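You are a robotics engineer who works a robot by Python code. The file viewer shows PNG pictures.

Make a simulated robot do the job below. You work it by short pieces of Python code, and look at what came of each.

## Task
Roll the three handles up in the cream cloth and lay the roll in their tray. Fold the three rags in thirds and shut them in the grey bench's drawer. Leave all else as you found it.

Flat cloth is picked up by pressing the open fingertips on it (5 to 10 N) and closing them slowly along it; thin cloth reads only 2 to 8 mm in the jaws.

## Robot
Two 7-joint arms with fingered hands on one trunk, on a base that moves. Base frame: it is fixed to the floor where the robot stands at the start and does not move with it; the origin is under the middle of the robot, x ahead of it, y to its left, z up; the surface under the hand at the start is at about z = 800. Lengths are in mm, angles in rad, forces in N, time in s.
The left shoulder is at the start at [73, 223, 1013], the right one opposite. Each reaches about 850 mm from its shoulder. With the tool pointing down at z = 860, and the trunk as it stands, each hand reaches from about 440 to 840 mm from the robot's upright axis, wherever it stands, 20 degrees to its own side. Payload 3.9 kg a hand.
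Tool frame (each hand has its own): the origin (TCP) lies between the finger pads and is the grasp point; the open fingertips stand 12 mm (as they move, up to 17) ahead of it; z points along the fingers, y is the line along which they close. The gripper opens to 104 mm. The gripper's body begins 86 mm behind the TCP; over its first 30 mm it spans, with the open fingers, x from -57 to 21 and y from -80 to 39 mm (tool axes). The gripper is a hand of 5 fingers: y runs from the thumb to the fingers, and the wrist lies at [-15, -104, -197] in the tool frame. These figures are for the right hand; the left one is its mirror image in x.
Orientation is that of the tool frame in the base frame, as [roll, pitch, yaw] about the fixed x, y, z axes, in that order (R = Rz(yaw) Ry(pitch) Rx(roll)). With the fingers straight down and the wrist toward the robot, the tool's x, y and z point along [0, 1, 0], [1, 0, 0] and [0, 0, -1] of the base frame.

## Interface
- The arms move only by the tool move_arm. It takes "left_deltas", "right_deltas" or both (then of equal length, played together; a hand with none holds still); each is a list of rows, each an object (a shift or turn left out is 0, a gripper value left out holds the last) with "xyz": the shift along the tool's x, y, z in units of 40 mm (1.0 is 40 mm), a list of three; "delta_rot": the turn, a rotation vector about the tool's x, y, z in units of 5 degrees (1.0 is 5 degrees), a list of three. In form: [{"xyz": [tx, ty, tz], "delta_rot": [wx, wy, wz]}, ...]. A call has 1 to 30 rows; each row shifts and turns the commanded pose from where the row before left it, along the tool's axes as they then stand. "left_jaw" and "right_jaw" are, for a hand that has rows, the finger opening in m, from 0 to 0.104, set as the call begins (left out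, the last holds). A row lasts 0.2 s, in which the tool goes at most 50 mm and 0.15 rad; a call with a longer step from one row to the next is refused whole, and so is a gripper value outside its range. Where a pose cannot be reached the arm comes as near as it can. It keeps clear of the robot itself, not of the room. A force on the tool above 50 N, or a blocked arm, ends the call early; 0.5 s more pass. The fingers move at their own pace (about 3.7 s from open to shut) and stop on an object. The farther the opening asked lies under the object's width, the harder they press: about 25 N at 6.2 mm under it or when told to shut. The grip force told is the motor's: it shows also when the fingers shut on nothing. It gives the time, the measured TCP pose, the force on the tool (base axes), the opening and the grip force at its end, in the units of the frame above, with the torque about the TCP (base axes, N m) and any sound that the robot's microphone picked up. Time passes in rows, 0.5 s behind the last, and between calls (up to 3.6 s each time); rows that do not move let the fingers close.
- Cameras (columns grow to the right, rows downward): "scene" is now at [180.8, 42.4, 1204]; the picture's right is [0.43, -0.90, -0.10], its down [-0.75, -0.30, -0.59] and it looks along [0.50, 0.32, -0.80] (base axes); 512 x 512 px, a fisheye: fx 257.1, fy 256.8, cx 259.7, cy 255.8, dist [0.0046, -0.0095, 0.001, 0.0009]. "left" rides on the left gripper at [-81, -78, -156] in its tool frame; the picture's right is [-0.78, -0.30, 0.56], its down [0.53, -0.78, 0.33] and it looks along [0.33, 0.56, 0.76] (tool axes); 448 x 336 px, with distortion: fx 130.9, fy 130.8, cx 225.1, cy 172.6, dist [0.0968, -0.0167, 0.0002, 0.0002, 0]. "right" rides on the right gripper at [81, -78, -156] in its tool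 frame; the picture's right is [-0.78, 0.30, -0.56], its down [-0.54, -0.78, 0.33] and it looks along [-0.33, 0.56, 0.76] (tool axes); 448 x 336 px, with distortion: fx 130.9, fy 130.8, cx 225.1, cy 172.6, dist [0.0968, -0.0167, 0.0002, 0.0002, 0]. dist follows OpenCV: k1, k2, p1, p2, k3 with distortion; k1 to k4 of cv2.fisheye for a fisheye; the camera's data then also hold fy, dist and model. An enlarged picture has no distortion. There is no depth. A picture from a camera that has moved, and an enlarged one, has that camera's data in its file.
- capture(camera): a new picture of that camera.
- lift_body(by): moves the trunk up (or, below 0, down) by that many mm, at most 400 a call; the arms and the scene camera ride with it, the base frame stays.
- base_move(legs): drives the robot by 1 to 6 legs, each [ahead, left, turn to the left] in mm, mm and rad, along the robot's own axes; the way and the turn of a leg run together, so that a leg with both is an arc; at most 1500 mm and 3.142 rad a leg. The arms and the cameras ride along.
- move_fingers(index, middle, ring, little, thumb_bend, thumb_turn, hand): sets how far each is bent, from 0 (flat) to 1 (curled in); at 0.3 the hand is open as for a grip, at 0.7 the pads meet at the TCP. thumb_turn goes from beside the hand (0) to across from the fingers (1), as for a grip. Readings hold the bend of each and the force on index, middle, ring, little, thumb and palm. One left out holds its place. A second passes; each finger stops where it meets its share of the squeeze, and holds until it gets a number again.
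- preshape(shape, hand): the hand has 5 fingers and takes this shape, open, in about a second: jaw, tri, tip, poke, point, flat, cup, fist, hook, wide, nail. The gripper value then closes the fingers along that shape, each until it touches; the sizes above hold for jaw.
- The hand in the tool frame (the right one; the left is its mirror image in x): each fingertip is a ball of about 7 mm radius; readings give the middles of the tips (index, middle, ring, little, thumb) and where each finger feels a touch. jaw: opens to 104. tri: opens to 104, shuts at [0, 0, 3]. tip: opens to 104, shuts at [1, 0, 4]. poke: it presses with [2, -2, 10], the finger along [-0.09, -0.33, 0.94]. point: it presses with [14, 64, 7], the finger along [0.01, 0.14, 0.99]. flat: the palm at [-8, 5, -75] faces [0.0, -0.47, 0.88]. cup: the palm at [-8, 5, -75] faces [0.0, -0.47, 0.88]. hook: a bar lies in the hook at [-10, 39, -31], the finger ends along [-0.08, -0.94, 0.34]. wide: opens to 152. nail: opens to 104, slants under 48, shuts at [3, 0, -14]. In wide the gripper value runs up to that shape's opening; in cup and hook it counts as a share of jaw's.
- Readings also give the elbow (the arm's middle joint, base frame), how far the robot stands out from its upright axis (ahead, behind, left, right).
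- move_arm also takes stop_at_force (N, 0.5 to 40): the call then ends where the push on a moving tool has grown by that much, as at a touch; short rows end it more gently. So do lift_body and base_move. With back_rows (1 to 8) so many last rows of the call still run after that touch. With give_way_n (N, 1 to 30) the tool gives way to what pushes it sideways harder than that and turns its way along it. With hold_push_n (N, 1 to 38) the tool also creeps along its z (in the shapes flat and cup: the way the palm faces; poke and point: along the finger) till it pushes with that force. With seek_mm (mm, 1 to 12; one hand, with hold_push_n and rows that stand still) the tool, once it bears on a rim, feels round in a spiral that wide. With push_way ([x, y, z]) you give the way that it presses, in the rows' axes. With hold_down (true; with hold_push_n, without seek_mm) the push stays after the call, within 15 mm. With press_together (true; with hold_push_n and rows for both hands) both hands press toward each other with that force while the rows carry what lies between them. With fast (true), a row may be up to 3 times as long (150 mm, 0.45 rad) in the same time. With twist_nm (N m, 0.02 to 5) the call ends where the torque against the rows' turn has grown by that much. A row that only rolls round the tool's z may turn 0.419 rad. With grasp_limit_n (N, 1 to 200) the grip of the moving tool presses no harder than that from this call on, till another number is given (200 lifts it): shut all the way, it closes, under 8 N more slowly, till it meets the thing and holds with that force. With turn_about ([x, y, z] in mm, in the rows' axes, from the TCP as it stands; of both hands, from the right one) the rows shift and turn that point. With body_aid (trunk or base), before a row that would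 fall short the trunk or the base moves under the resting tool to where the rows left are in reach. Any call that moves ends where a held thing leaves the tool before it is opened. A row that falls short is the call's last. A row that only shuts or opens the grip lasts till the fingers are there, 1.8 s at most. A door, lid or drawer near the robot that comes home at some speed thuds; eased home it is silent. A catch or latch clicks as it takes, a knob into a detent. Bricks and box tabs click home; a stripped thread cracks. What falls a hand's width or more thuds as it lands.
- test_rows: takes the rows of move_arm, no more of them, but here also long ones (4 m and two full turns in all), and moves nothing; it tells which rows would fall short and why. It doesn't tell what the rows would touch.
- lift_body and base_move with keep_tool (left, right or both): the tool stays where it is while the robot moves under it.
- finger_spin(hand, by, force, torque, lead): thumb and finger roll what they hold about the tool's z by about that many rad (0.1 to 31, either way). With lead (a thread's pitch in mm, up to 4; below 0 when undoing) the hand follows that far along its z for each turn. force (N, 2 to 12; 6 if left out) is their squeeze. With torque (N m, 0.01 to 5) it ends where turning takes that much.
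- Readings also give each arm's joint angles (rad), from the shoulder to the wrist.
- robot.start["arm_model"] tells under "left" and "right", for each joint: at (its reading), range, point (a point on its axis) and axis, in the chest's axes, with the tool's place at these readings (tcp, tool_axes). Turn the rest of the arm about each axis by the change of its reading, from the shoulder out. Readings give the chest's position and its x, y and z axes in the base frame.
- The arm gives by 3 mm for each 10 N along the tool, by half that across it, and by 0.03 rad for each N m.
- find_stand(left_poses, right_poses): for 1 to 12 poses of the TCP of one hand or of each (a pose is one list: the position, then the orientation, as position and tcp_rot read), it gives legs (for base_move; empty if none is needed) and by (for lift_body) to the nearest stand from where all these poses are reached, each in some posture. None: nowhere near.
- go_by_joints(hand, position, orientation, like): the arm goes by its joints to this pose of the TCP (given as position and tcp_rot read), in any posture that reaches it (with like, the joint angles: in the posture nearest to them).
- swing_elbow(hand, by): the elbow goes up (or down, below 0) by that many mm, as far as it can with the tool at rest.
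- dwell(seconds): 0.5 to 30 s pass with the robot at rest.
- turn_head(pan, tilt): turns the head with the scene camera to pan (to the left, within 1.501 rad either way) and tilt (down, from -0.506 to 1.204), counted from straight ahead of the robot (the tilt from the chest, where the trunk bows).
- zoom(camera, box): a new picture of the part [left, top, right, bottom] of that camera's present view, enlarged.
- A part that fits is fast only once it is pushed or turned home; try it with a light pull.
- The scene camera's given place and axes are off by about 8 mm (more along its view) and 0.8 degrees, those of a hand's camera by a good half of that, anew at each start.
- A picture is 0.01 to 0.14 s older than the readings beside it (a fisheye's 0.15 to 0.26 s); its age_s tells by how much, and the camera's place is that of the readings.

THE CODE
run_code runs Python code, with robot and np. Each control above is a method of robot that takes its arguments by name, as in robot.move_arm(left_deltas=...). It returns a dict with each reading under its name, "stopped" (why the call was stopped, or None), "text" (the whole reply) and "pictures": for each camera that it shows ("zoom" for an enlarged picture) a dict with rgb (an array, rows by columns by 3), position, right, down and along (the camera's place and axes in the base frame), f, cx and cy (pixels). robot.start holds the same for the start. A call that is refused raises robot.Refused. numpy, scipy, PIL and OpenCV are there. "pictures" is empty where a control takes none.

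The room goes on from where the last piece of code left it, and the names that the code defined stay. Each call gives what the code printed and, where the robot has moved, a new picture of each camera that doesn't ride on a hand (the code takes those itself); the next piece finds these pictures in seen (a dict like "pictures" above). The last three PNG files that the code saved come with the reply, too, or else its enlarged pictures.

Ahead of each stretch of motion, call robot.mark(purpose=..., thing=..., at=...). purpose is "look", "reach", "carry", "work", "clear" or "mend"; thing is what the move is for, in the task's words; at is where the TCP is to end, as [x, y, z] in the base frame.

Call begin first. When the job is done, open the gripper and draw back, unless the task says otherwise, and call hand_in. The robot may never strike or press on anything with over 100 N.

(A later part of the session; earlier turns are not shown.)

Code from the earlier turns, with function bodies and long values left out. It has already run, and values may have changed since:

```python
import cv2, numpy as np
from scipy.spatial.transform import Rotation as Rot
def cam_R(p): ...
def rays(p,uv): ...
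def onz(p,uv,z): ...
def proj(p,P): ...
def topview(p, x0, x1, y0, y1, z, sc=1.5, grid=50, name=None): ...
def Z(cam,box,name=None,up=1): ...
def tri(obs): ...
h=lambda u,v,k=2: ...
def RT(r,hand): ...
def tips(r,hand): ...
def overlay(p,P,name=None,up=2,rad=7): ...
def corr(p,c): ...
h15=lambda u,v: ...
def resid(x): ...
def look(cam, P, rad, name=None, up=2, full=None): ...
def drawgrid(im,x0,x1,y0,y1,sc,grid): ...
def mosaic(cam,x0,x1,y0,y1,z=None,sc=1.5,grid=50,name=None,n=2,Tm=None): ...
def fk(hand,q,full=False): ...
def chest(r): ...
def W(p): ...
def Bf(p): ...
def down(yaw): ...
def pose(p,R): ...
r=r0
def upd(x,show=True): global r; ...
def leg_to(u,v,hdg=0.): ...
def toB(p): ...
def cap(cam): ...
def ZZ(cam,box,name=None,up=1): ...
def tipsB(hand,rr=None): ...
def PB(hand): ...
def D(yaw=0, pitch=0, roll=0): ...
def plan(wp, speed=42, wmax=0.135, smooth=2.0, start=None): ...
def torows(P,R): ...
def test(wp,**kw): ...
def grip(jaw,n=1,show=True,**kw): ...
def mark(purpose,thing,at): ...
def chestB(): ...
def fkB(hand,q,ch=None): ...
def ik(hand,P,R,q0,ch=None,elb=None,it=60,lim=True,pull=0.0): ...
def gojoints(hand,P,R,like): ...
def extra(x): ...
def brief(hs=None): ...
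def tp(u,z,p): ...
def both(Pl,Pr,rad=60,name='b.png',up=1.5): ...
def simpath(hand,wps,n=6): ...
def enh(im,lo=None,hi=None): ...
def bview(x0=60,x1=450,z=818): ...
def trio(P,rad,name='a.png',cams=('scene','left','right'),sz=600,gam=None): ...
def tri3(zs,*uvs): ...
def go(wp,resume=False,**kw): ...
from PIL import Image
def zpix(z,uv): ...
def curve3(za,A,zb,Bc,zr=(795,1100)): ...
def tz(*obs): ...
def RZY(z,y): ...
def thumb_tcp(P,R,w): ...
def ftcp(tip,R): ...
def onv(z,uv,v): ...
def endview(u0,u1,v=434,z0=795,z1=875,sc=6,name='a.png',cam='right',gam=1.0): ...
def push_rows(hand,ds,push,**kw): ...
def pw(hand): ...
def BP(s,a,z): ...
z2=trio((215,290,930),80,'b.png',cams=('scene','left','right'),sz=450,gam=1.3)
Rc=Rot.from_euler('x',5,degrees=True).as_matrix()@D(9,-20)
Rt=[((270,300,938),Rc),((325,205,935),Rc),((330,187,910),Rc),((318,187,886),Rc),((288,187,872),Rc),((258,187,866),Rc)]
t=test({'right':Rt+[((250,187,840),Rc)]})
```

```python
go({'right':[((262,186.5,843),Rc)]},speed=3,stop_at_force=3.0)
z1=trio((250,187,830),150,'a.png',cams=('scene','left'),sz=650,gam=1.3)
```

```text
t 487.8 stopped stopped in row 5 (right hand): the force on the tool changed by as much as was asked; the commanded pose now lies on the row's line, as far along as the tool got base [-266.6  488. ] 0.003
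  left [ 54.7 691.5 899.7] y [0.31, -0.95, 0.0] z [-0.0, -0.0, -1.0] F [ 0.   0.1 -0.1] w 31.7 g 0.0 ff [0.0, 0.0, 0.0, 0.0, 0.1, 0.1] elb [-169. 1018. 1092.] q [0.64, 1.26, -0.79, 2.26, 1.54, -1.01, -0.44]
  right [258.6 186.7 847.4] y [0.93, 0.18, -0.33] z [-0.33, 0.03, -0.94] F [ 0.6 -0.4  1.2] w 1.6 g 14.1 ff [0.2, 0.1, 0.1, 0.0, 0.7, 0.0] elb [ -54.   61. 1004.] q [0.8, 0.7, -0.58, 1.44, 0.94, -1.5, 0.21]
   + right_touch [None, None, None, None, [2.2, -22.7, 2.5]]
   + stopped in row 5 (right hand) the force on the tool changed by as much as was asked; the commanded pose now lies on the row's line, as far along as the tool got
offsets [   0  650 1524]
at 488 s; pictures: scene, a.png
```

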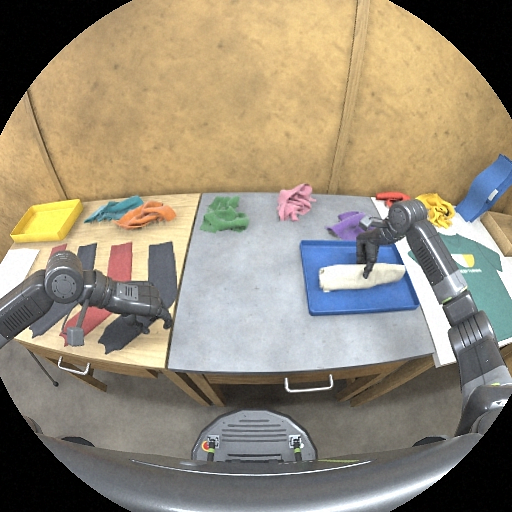

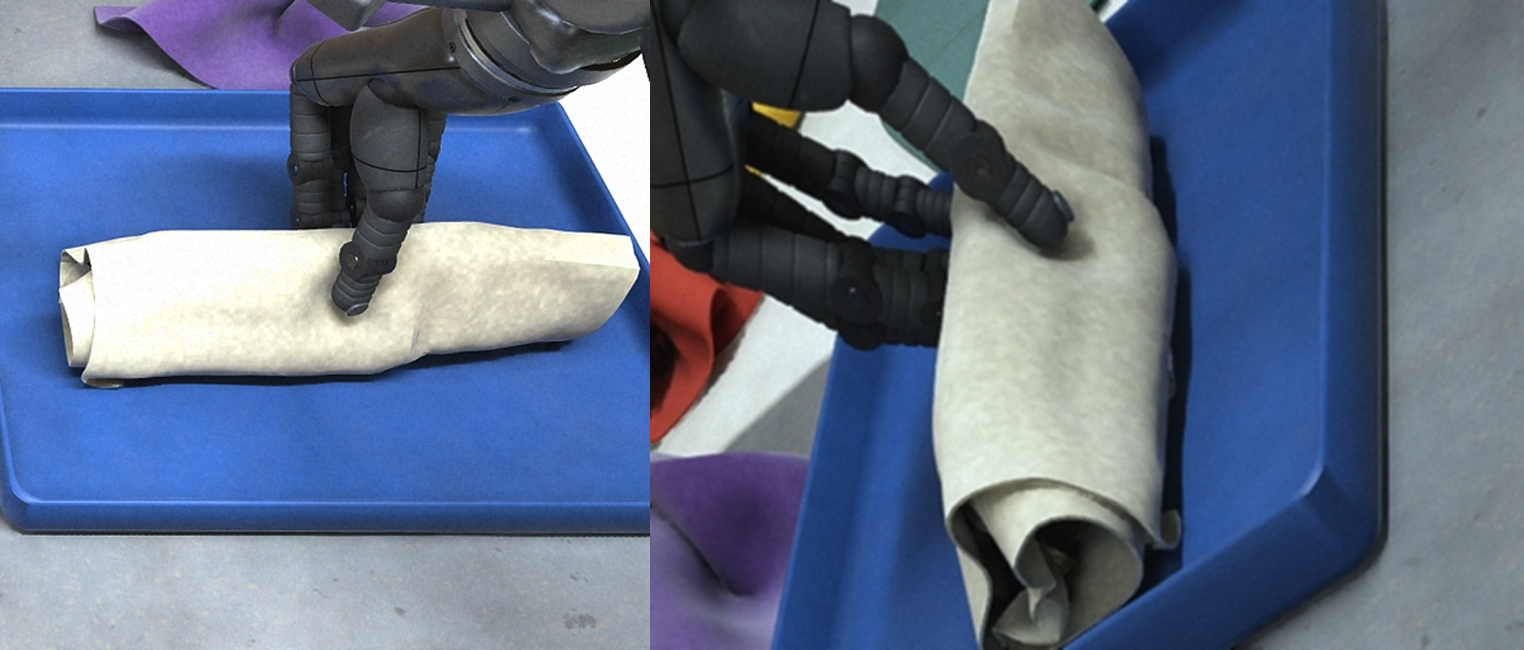

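```python
mark('clear','roll',[265,200,925])
grip({'right':52},n=5,show=False)
print(tipsB('right').round(1))
go({'right':[((264,187,875),Rc),((268,205,925),D(5,-5))]},speed=[12,26],resume=True)
z1=trio((250,187,830),150,'a.png',cams=('scene','left'),sz=650,gam=1.3)
look('right',(255,200,825),150,'b.png')
m=mosaic('scene',130,400,10,360,z=820,sc=2.6,n=1); Image.fromarray(drawgrid(m,130,400,10,360,2.6,25)).save('c.png')
```

```text
[[286.  197.6 831.3]
 [288.1 181.2 830.8]
 [294.4 163.9 831.9]
 [301.9 150.9 841.3]
 [225.3 180.3 854.1]]
t 492.0 stopped None base [-266.6  488. ] 0.003
  left [ 54.7 691.6 899.7] y [0.31, -0.95, 0.0] z [-0.0, -0.0, -1.0] F [-0.1  0.1 -0.2] w 31.7 g 0.0 ff [0.1, 0.0, 0.0, 0.0, 0.1, 0.0] elb [-169. 1018. 1092.] q [0.64, 1.26, -0.79, 2.26, 1.54, -1.01, -0.44]
  right [268.5 204.5 925.5] y [0.99, 0.09, -0.09] z [-0.09, -0.0, -1.0] F [ 0.3 -0.1 -0.8] w 51.8 g 0.1 ff [0.0, 0.0, 0.1, 0.0, 0.1, 0.1] elb [ -61.   47. 1013.] q [0.8, 0.75, -0.54, 1.74, 0.8, -1.5, 0.43]
offsets [   0  650 1524]
at 492 s; pictures: scene, a.png, b.png, c.png
```

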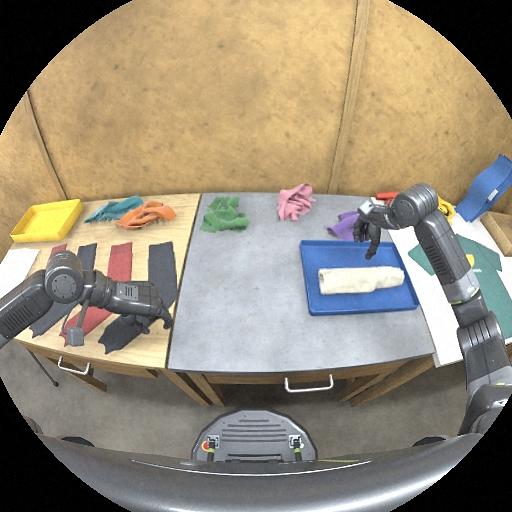

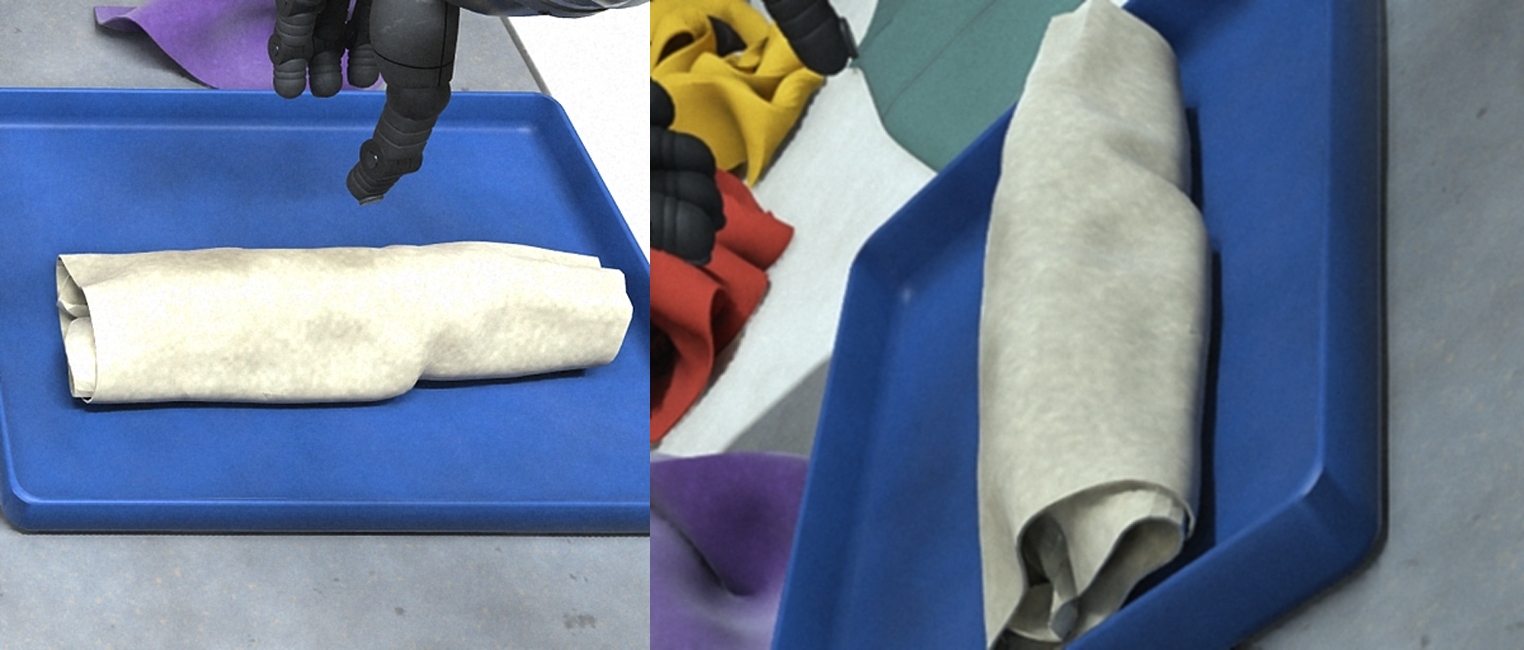

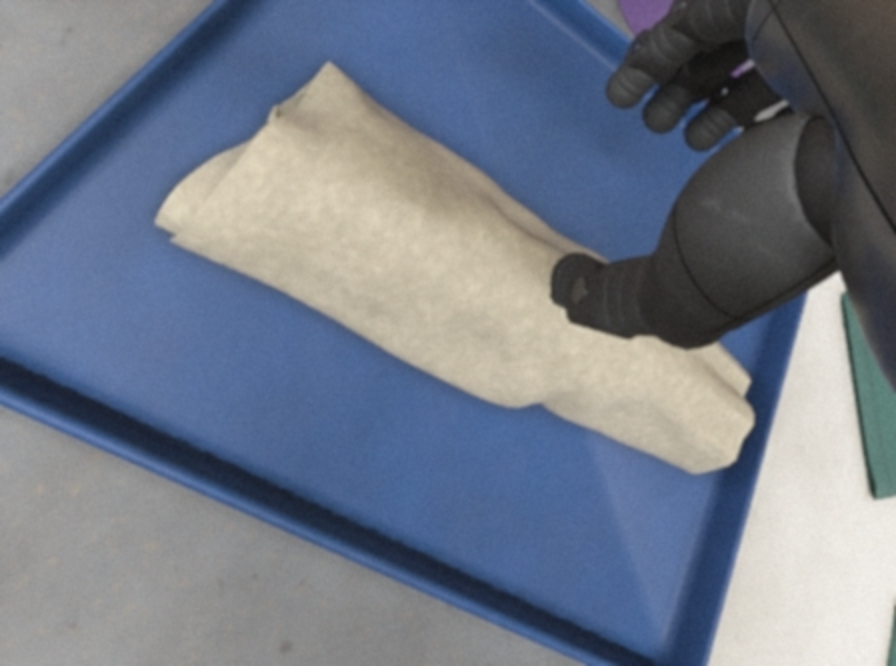

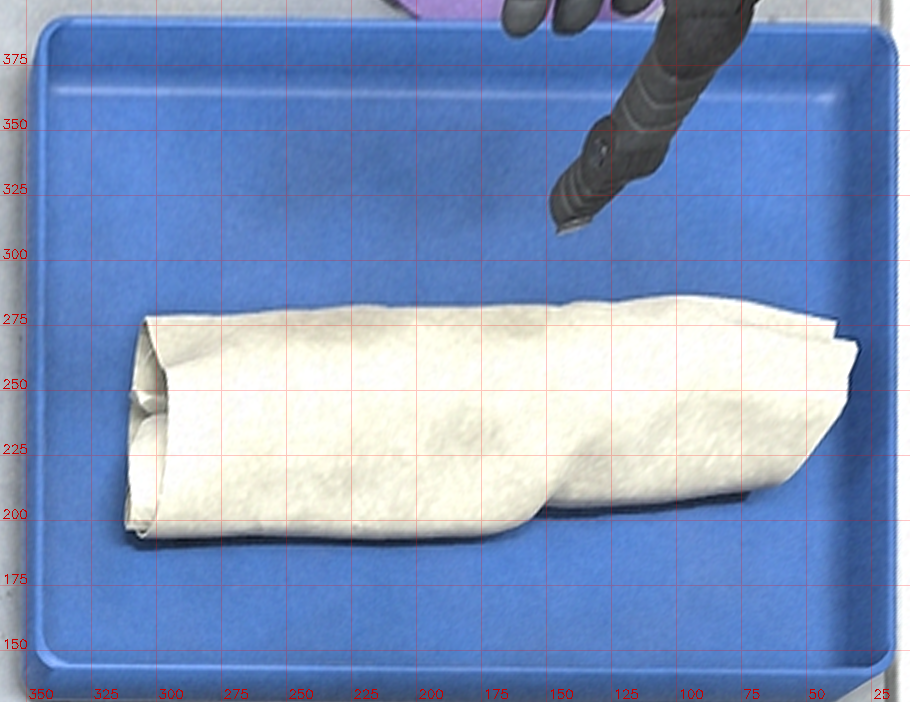

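```python
look('scene',(540,580,820),115,'a.png',up=2)
look('scene',(570,330,830),115,'b.png',up=2)
look('right',(480,150,820),120,'c.png',up=2.2)
print({k:r[k] for k in r if 'stand' in k or 'chest' in k or 'base' in k})
print(cap('scene')['position'])
```

```text
{'stands out': [600.0, 370.0, 610.0, 520.0], 'chest position': [158.6, 508.0, 1178.4], 'chest axes': [[0.991, 0.1284, -0.037], [-0.1285, 0.9917, -0.0003], [0.0367, 0.005, 0.9993]]}
[-159.6  483.  1372.2]
at 492 s; pictures: a.png, b.png, c.png
```

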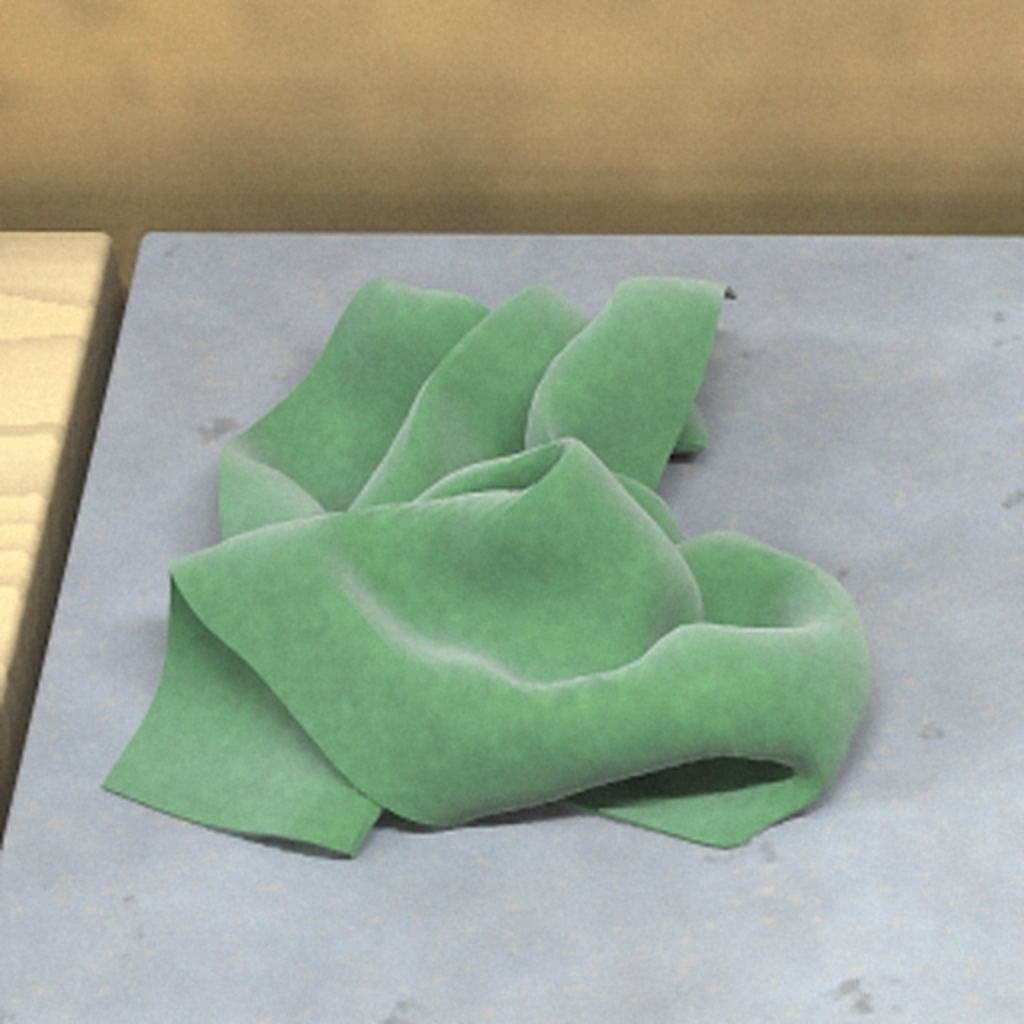

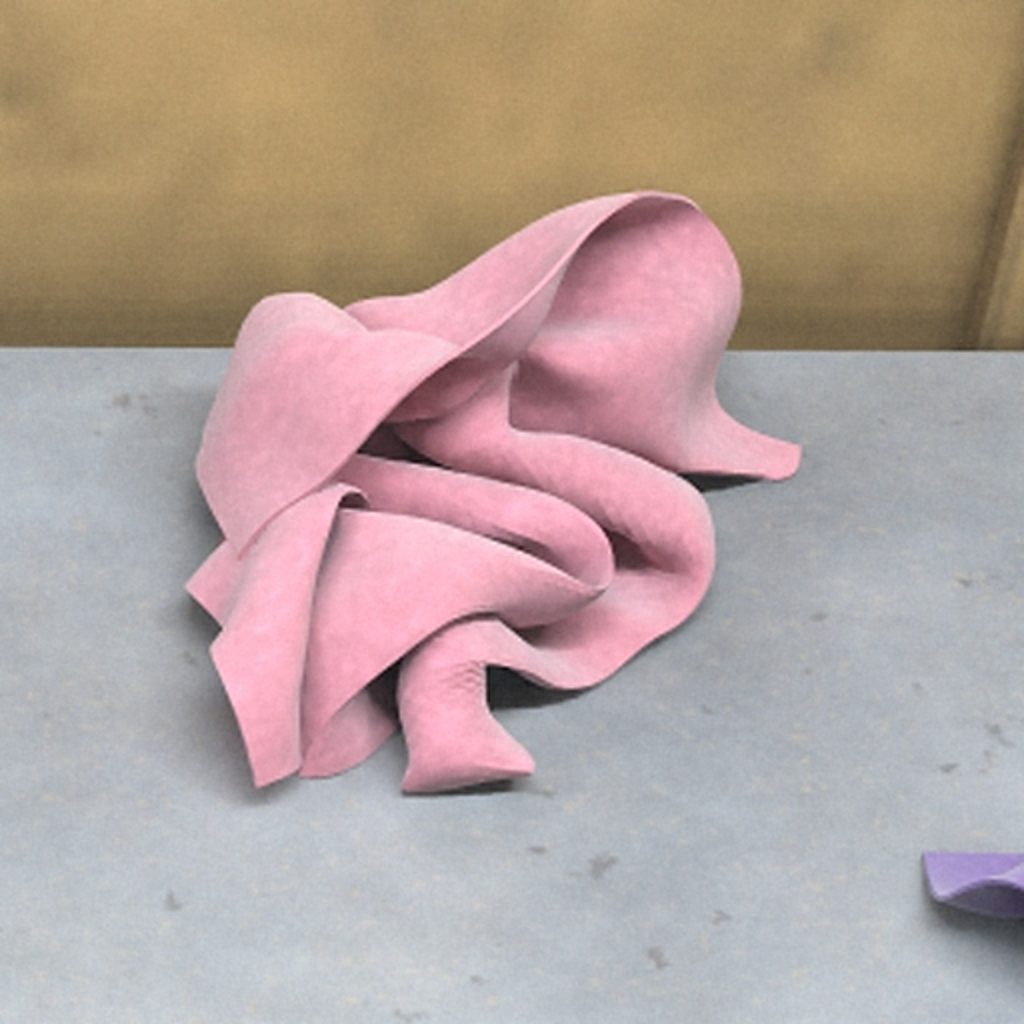

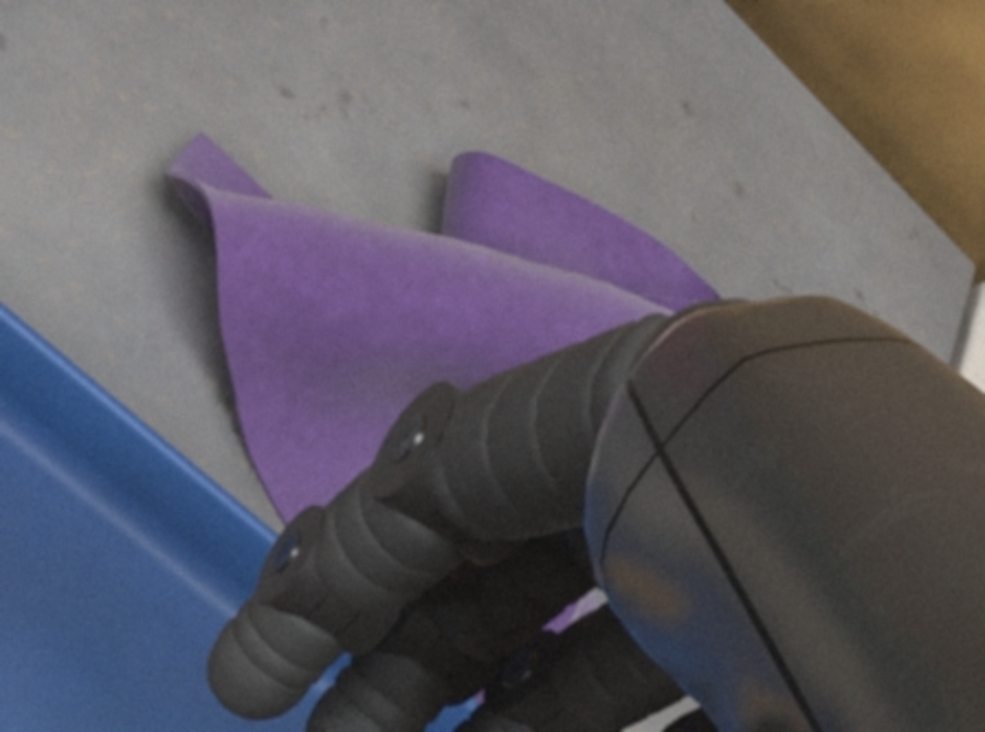

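```python
print(robot.start['text'][:1800])
ZZ('scene',[120,340,420,500],'a.png')
mosaic('scene',-250,300,-100,900,z=0,sc=1.0,n=2,name='b.png')
```

```text
t: 0.0
left_position: [373.0, 484.5, 797.8]
left_tcp_rot: [-3.14, 0.002, 1.571]
left_contact_force: [0.0, 0.0, 0.0]
left_ft_torque: [0.0, 0.0, 0.0]
left_gripper_width: 103.7
left_gripper_force: 0.1
left_shape: jaw
left_bend: [0.3, 0.3, 0.3, 0.3, 0.3, 0.97]
left_finger forces: [0.0, 0.0, 0.0, 0.0, 0.0, 0.0]
left_fingertips: [[-5.4, 59.0, 3.3], [11.7, 59.5, 3.8], [28.1, 59.9, 0.6], [42.7, 56.8, -19.2], [-0.4, -59.0, 2.1]]
left_joint angles: [-0.101, 0.873, 0.841, 2.143, 1.129, -1.58, 0.012]
left_elbow: [22.0, 484.0, 820.0]
right_position: [479.3, 27.6, 899.9]
right_tcp_rot: [-3.14, 0.0, 1.571]
right_contact_force: [0.0, 0.0, 0.0]
right_ft_torque: [0.0, 0.0, 0.0]
right_gripper_width: 103.7
right_gripper_force: 0.0
right_shape: jaw
right_bend: [0.3, 0.3, 0.3, 0.3, 0.3, 0.97]
right_finger forces: [0.0, 0.0, 0.0, 0.1, 0.1, 0.0]
right_fingertips: [[5.5, 57.1, 2.4], [-11.1, 58.8, 4.0], [-27.6, 59.5, -0.4], [-41.8, 56.7, -18.9], [-0.1, -58.8, 2.0]]
right_joint angles: [1.953, 0.267, -1.454, 1.936, -2.016, 1.714, -1.532]
right_elbow: [389.0, -290.0, 1067.1]
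trunk travel left (down, up): [-142.0, 249.0]
robot x, y, heading: [0.3, 1.5, 0.0]
stands out: [560.0, 440.0, 560.0, 340.0]
chest position: [34.9, 2.0, 1020.8]
chest axes: [[0.9754, -0.0004, -0.2204], [0.0, 1.0, -0.0019], [0.2204, 0.0019, 0.9754]]
head pan, tilt: [0.454, 0.737]
at 492 s; pictures: a.png, b.png
```

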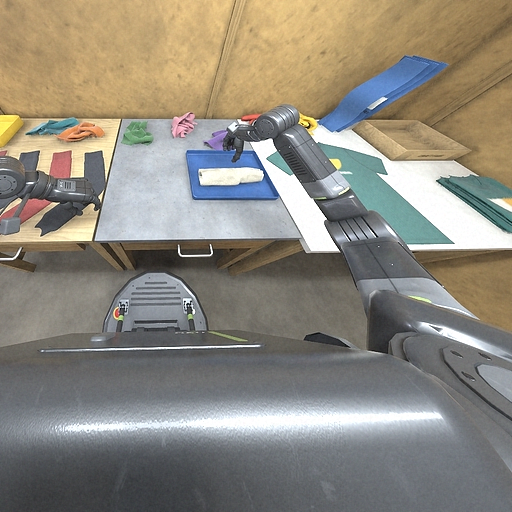

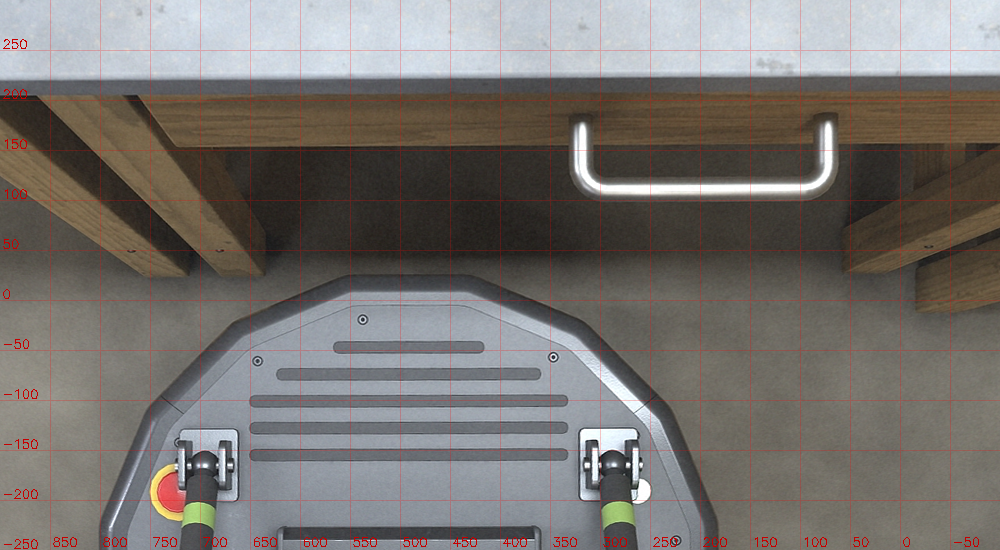

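```python
a=cap('left'); b=cap('right')
Image.fromarray(cv2.resize(np.hstack([a['rgb'],b['rgb']]),None,fx=1.8,fy=1.8,interpolation=cv2.INTER_CUBIC)).save('a.png')
print(a['position'],b['position'])
print([k for k in r]); print(r.get('trunk travel left (down, up)'))
import glob; print(glob.glob('*'))
```

```text
[ -45.8  738.  1051.4] [ 193.5  280.4 1095.8]
['stopped', 'text', 't', 'left_position', 'left_tcp_rot', 'left_contact_force', 'left_ft_torque', 'left_gripper_width', 'left_gripper_force', 'left_shape', 'left_bend', 'left_finger forces', 'left_fingertips', 'left_joint angles', 'left_elbow', 'right_position', 'right_tcp_rot', 'right_contact_force', 'right_ft_torque', 'right_gripper_width', 'right_gripper_force', 'right_shape', 'right_bend', 'right_finger forces', 'right_fingertips', 'right_joint angles', 'right_elbow', 'trunk travel left (down, up)', 'robot x, y, heading', 'stands out', 'chest position', 'chest axes', 'head pan, tilt', 'pictures', 'arm_model', "right joints allow a turn about the tool's z of", 'left_mean force', 'right_mean force', 'right_touch', 'stopped in row 3 (right hand)', 'stopped in row 4 (right hand)', "left joints allow a turn about the tool's z of", 'left_touch', 'stopped in row 6 (left hand)', 'stopped in row 4 (left hand)', 'stopped in row 3 (left hand)', 'stopped in row 5 (right hand)', 'stopped in row 7 (right hand)']
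[-293.0, 98.0]
['now.json', 'a.png', 'top.png', 'c.png', 's.png', 'z0.png', 'z1.png', 'printed.txt', 'left.png', 'pics', 'z2.png', 'b.png', 'right.png']
at 492 s; pictures: a.png
```

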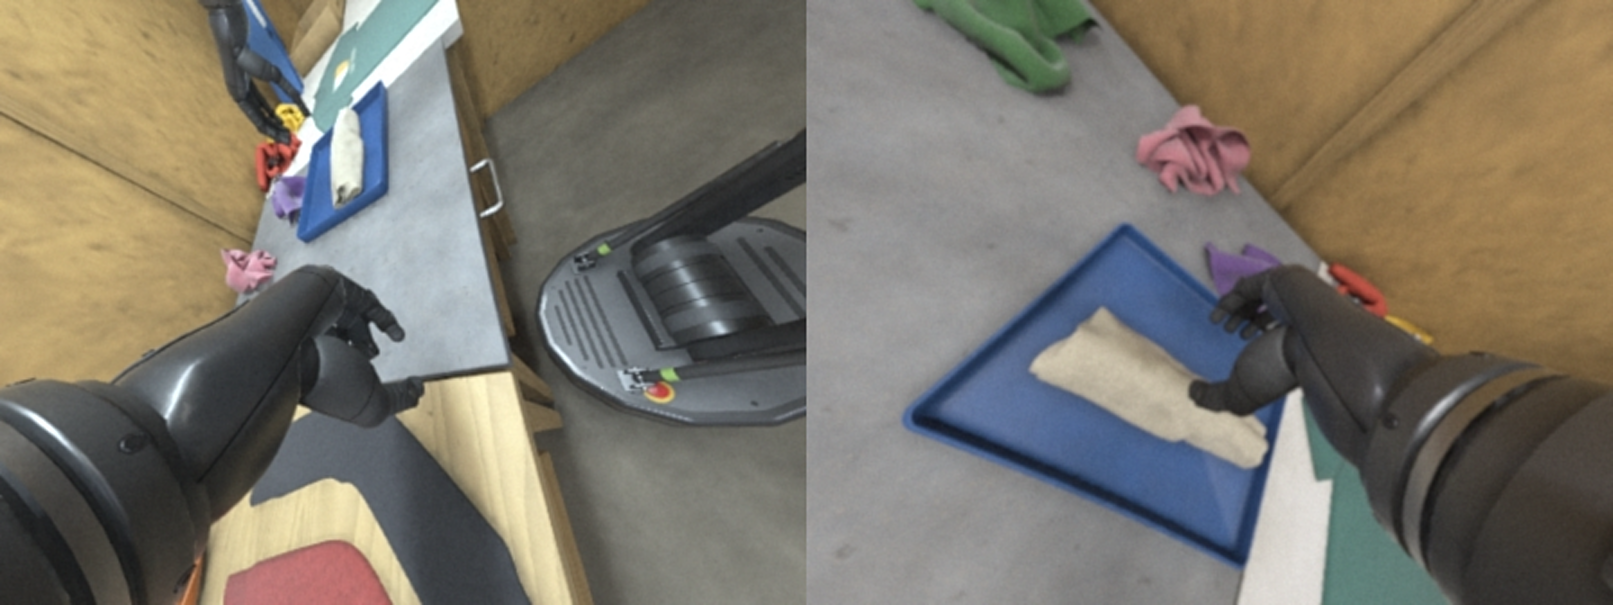

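```python
mark('reach','green rag',[462,652,813])
upd(robot.base_move(legs=[leg_to(-200,470,0)]),False); brief()
L=[((260,672,905),D(-62)),((400,662,885),D(-52)),((452,656,862),D(-50))]
Rt=[((330,215,935),D(10,5)),((322,250,945),D(15,15)),((310,280,950),D(20,20))]
t=test({'left':L+[((465,650,812),D(-50))]})
if 'every row is in reach' in t['text']:
    go({'left':L},jaw={'left':40},speed=[45,42,26])
    z1=trio((470,645,815),55,'a.png',cams=('scene','left'),sz=700)
    look('right',(480,620,815),70,'b.png')
```

```text
t 493.5 stopped None base [-199.8  470.2] 0.001
  left [123.1 673.2 899.1] y [0.31, -0.95, 0.0] z [-0.0, -0.0, -1.0] F [-0.2  0.  -0.2] w 31.7 g 0.1 ff [0.0, 0.0, 0.0, 0.0, 0.0, 0.1] elb [-102. 1000. 1092.] q [0.64, 1.26, -0.79, 2.26, 1.54, -1.01, -0.44]
  right [335.5 185.9 923.9] y [0.99, 0.09, -0.09] z [-0.09, -0.0, -1.0] F [ 0.4  0.  -0.2] w 51.8 g 0.1 ff [0.0, 0.1, 0.1, 0.0, 0.0, 0.0] elb [   4.   30. 1012.] q [0.8, 0.75, -0.54, 1.73, 0.8, -1.5, 0.43]
12 rows: every row is in reach
left fingertips at the last pose, as now bent (base frame): [[897.0, 750.0, 809.0], [882.0, 774.0, 860.0], [892.0, 788.0, 869.0], [899.0, 798.0, 875.0], [863.0, 781.0, 810.0]]
t 496.1 stopped None base [-199.9  470.2] 0.001
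  left [450.7 655.2 863.4] y [0.64, -0.77, 0.0] z [0.0, 0.0, -1.0] F [-0.2  0.2  0.1] w 39.0 g 0.1 ff [0.0, 0.0, 0.0, 0.0, 0.1, 0.1] elb [  98.  815. 1050.] q [1.13, 0.43, -0.86, 0.9, 1.31, -1.12, -0.67]
  right [334.  185.8 924.6] y [0.99, 0.09, -0.09] z [-0.09, -0.0, -1.0] F [ 0.5 -0.2 -0.5] w 51.8 g 0.0 ff [0.0, 0.0, 0.0, 0.0, 0.1, 0.1] elb [   4.   29. 1012.] q [0.8, 0.76, -0.54, 1.74, 0.8, -1.51, 0.43]
offsets [   0  700 1642]
at 496 s; pictures: scene, a.png, b.png
```

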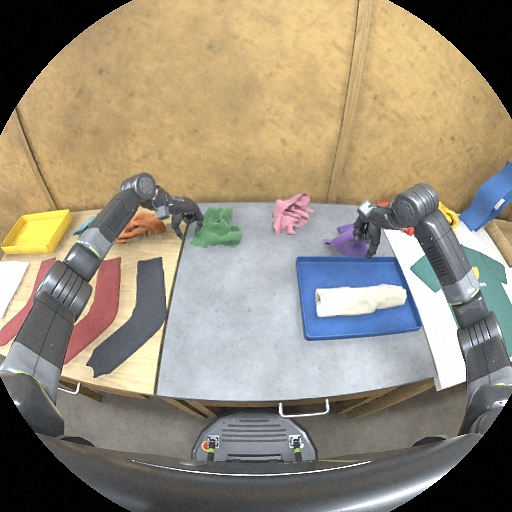

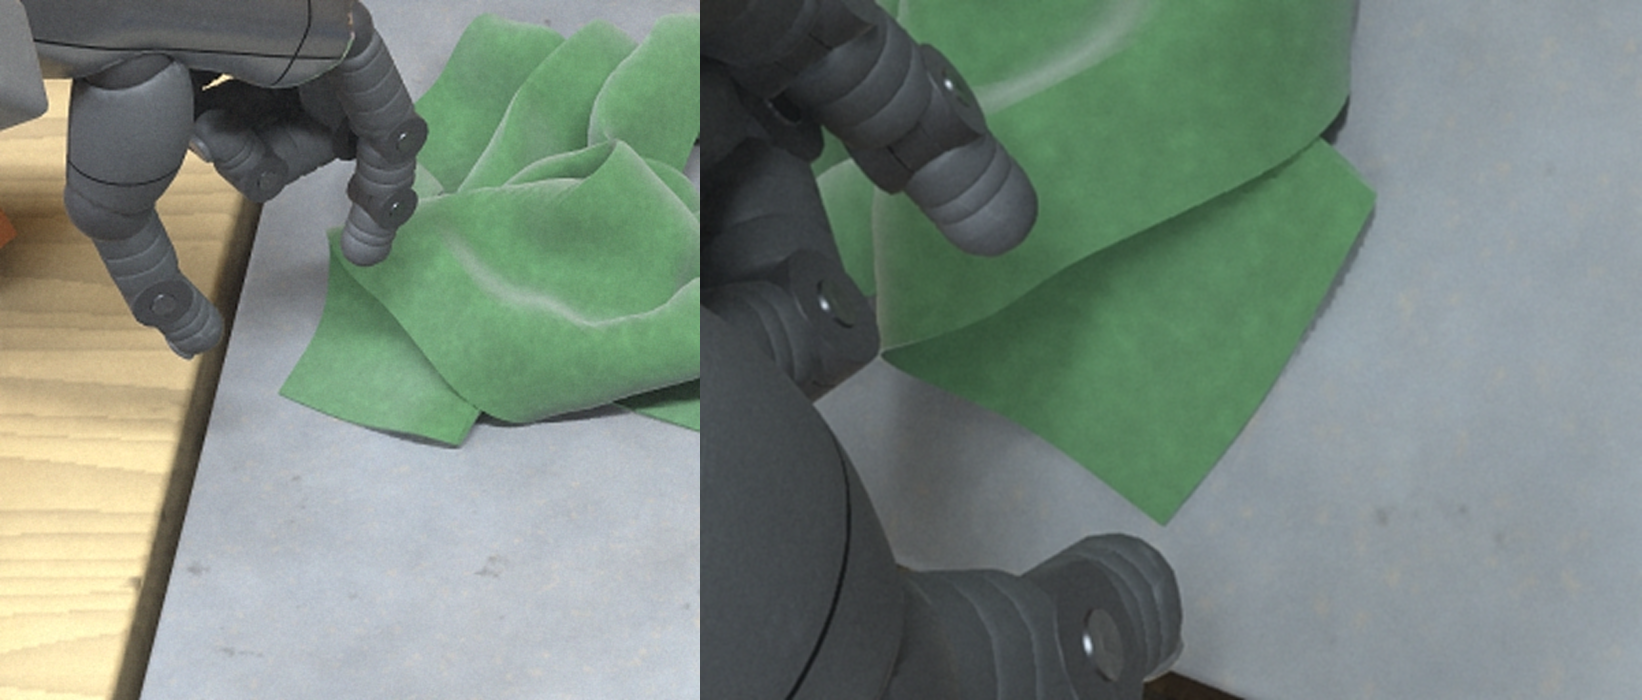

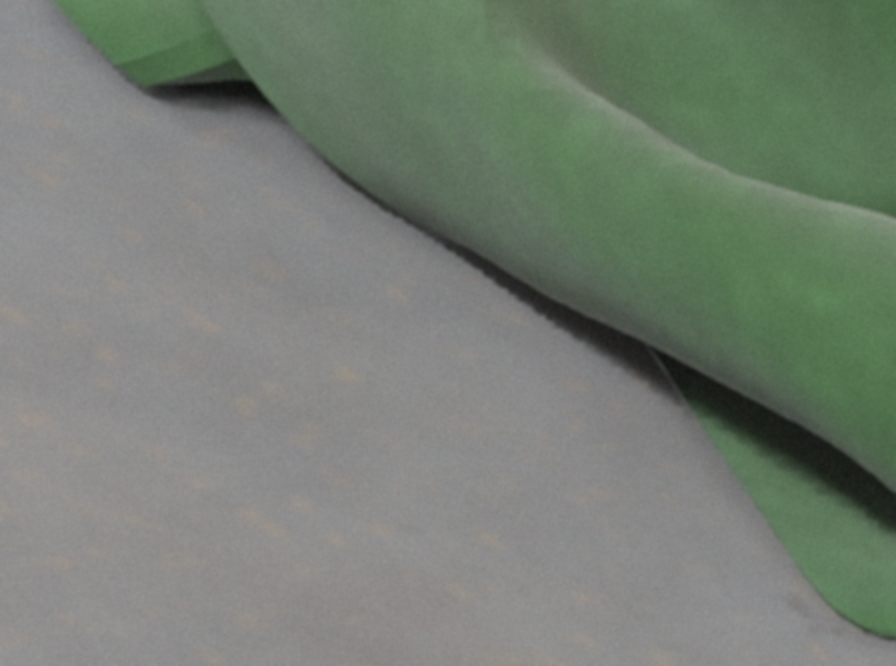

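```python
for a,b in [((279,394),(1165,525)),((460,446),(1376,200)),((329,231),(882,353)),((480,411),(1322,139))]: print(tri3(z1,a,b))
print(curve3(z1[0],[(355,275),(385,305),(420,352),(450,385)],z1[1],[(882,353),(990,315),(1065,268),(1160,222),(1260,182),(1322,139)]).round(1))
```

```text
(array([467.1, 670.8, 797.6]), array([0.5, 0.5]))
(array([445.6, 613.4, 796.8]), array([0.8, 0.8]))
(array([511.8, 657.7, 823.7]), array([0.4, 0.4]))
(array([452.9, 607. , 804.7]), array([0.5, 0.5]))
[[498.1 648.4 818.5   0.2]
 [489.5 638.7 814.    0.2]
 [468.2 625.1 815.    0.1]
 [465.1 617.3 804.    0.2]]
at 496 s; pictures: none, as the robot has not moved
```

```python
print(onz(z1[1],zpix(z1[1],[(1165,525),(1376,200),(1322,139),(1060,445)]),802).round(1))
print(onz(z1[0],zpix(z1[0],[(279,394),(460,446)]),802).round(1))
mosaic('left',420,530,580,700,z=803,sc=6,n=1,grid=10,name='a.png');
```

```text
[[464.1 671.  802. ]
 [442.4 615.1 802. ]
 [453.9 606.6 802. ]
 [487.2 664.  802. ]]
[[463.3 668.9 802. ]
 [441.6 611.7 802. ]]
at 496 s; pictures: a.png
```

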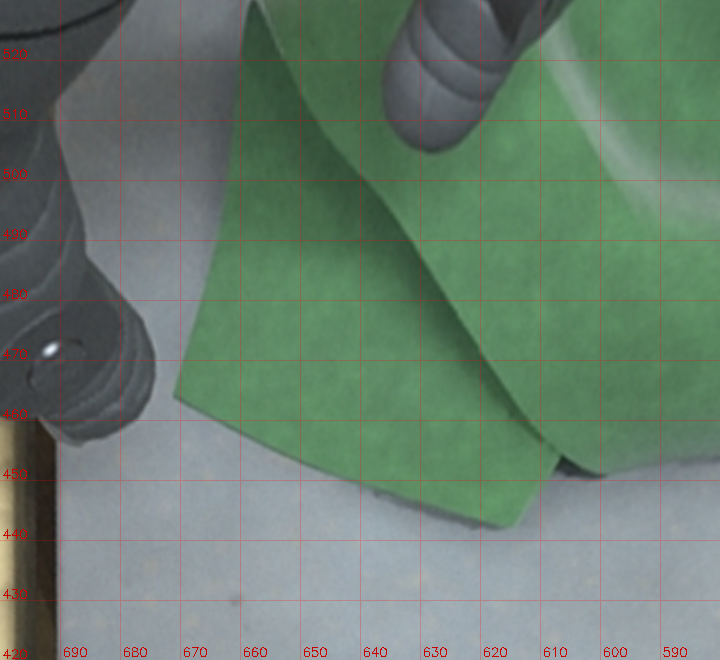

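```python
RL=D(20)
L=[((464,650,850),D(-12)),((471,646,832),RL),((471.5,646,816),RL)]
t=test({'left':L})
if 'every row is in reach' in t['text']:
    go({'left':L},jaw={'left':32},speed=[20,16,8],show=False)
    grip({'left':32},n=4,hold_push_n=6)
    print(tipsB('left').round(1)[[0,4]])
    z1=trio((472,646,808),45,'a.png',cams=('scene','left'),sz=650)
```

```text
12 rows: every row is in reach
left fingertips at the last pose, as now bent (base frame): [[912.0, 775.0, 811.0], [881.0, 768.0, 862.0], [870.0, 782.0, 871.0], [864.0, 792.0, 877.0], [863.0, 750.0, 812.0]]
t 500.5 stopped None base [-199.9  470.2] 0.001
  left [472.7 646.4 812.5] y [0.94, 0.34, 0.0] z [0.0, 0.0, -1.0] F [-1.4  0.8  7.1] w 31.7 g 0.0 ff [0.0, 0.0, 0.0, 0.0, 0.0, 0.1] elb [ 101.  768. 1023.] q [1.07, 0.28, -1.01, 0.97, 0.4, -1.18, 1.0]
  right [333.9 185.3 924.4] y [0.99, 0.09, -0.09] z [-0.09, -0.0, -1.0] F [ 0.5 -0.3 -0.3] w 51.8 g 0.1 ff [0.1, 0.1, 0.0, 0.0, 0.0, 0.0] elb [   4.   30. 1012.] q [0.8, 0.75, -0.54, 1.74, 0.8, -1.5, 0.43]
   + left_mean force [-0.82, 0.57, 3.87]
   + right_mean force [0.54, -0.2, -0.32]
[[493.5 654.5 808.9]
 [449.7 638.5 809.3]]
offsets [   0  650 1524]
at 501 s; pictures: scene, a.png
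```

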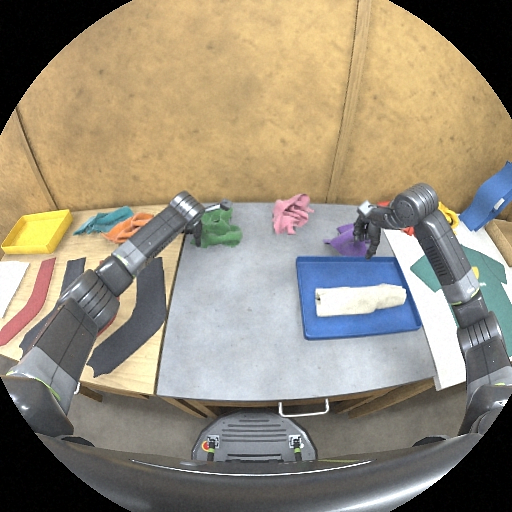

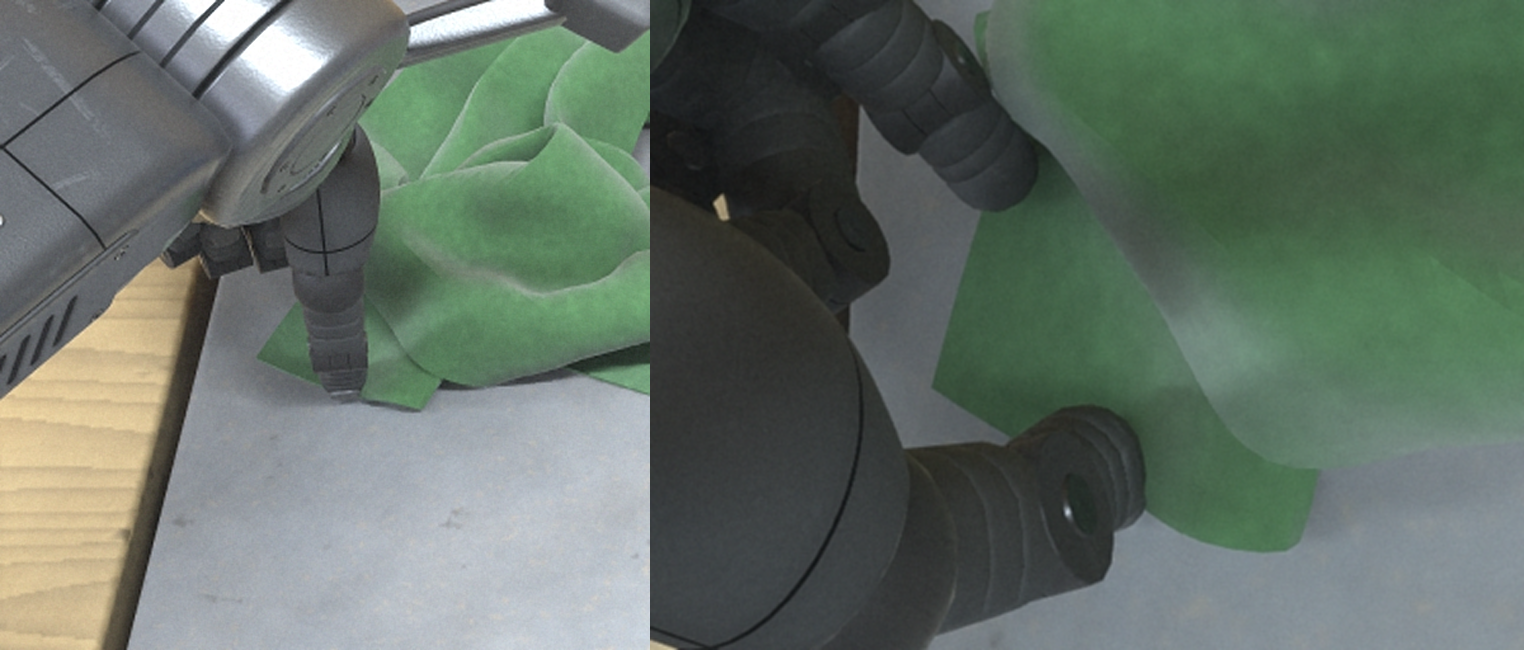

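```python
def close_press(hands,shift=0,push=6,lim=15,n=8,still=3):
    a={}
    for h in hands:
        s=shift[h] if isinstance(shift,dict) else shift
        a[h+'_deltas']=[{'xyz':[0,s/n/40,0]}]*n+[{'xyz':[0,0,0]}]*still; a[h+'_jaw']=0.0
    x=robot.move_arm(**a,hold_push_n=push,grasp_limit_n=lim); upd(x,False); brief()
    for h in hands: print(h,tipsB(h).round(1)[[0,1,4]].tolist())
close_press(['left'],shift=-7,n=6,still=3)
z1=trio((466,644,808),45,'a.png',cams=('scene','left'),sz=650)
```

```text
t 502.9 stopped None base [-199.9  470.1] 0.001
  left [466.1 641.5 812.9] y [0.94, 0.34, 0.0] z [0.0, -0.0, -1.0] F [ 0.2 -1.1  6.3] w 0.0 g 14.6 ff [0.0, 0.1, 0.1, 0.0, 0.0, 0.1] elb [  98.  772. 1019.] q [1.05, 0.3, -1.01, 1.02, 0.4, -1.2, 1.02]
  right [334.1 184.9 924.3] y [0.99, 0.09, -0.09] z [-0.09, -0.0, -1.0] F [ 0.5 -0.3 -0.4] w 51.8 g 0.2 ff [0.0, 0.0, 0.1, 0.0, 0.0, 0.1] elb [   4.   30. 1012.] q [0.8, 0.75, -0.54, 1.74, 0.8, -1.51, 0.43]
left [[468.8, 639.9, 810.6], [459.6, 649.5, 863.3], [460.2, 641.6, 809.6]]
offsets [   0  650 1524]
at 503 s; pictures: scene, a.png
```

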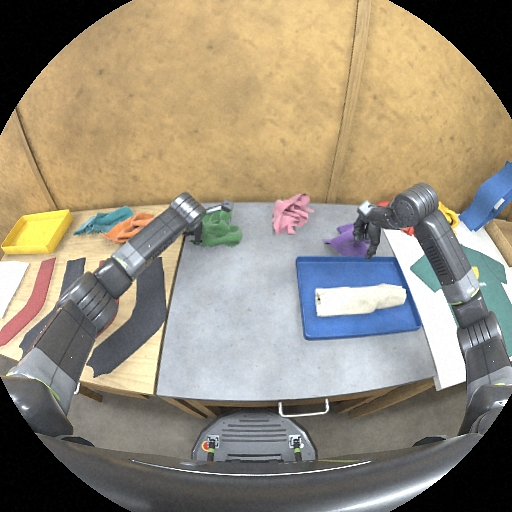

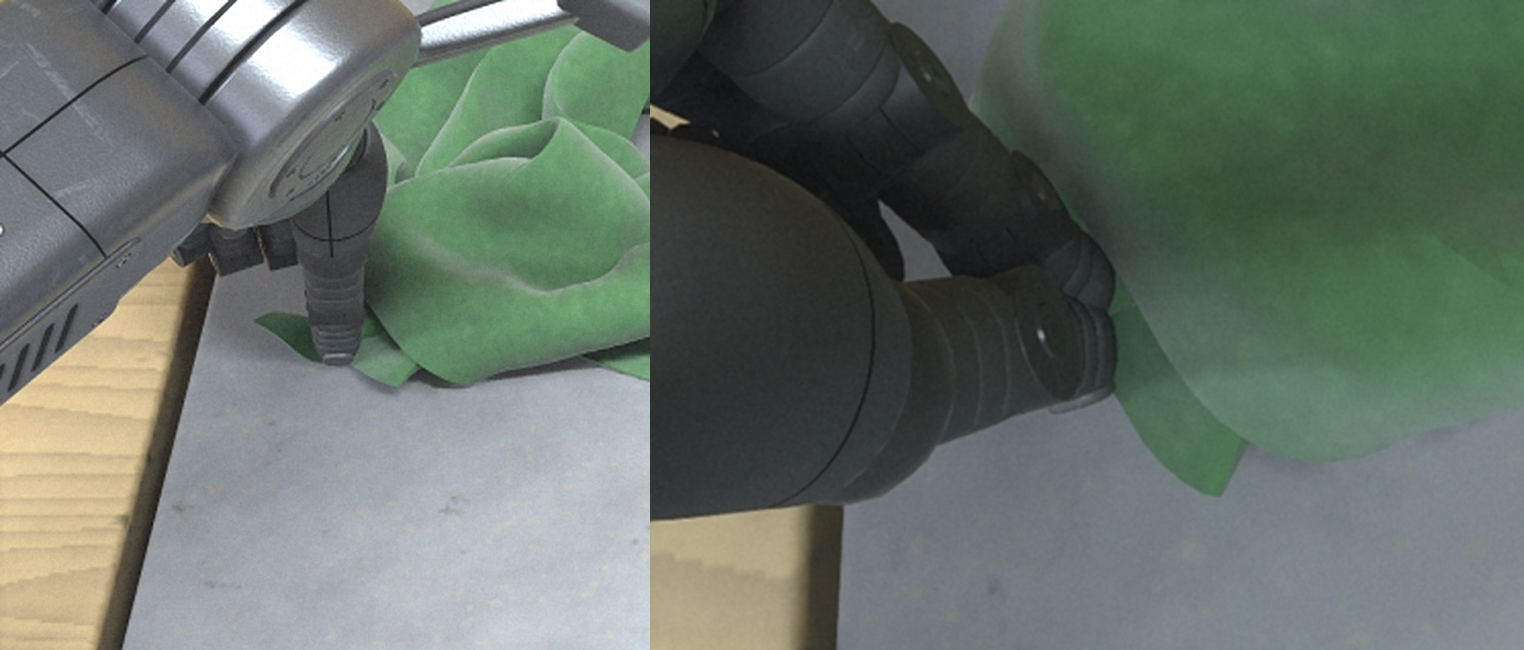

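```python
mark('carry','green rag',[340,560,1230])
go({'left':[((460,640,835),D(20)),((445,630,890),D(15,6))]},speed=[14,28])
z1=trio((470,610,850),110,'a.png',cams=('scene','left'),sz=650)
```

```text
t 504.6 stopped None base [-199.9  470.2] 0.001
  left [444.3 632.8 886.1] y [0.96, 0.26, 0.1] z [0.1, 0.03, -0.99] F [-0.1  0.2  0. ] w 0.0 g 2.8 ff [0.0, 0.0, 0.1, 0.0, 0.0, 0.0] elb [  90.  806. 1027.] q [1.06, 0.41, -0.99, 1.36, 0.37, -1.36, 1.02]
  right [334.4 185.4 924.4] y [0.99, 0.09, -0.09] z [-0.09, -0.0, -1.0] F [ 0.4 -0.2 -0.4] w 51.8 g 0.1 ff [0.1, 0.0, 0.0, 0.1, 0.1, 0.0] elb [   4.   30. 1012.] q [0.8, 0.75, -0.54, 1.74, 0.8, -1.51, 0.43]
offsets [   0  650 1524]
at 505 s; pictures: scene, a.png
```

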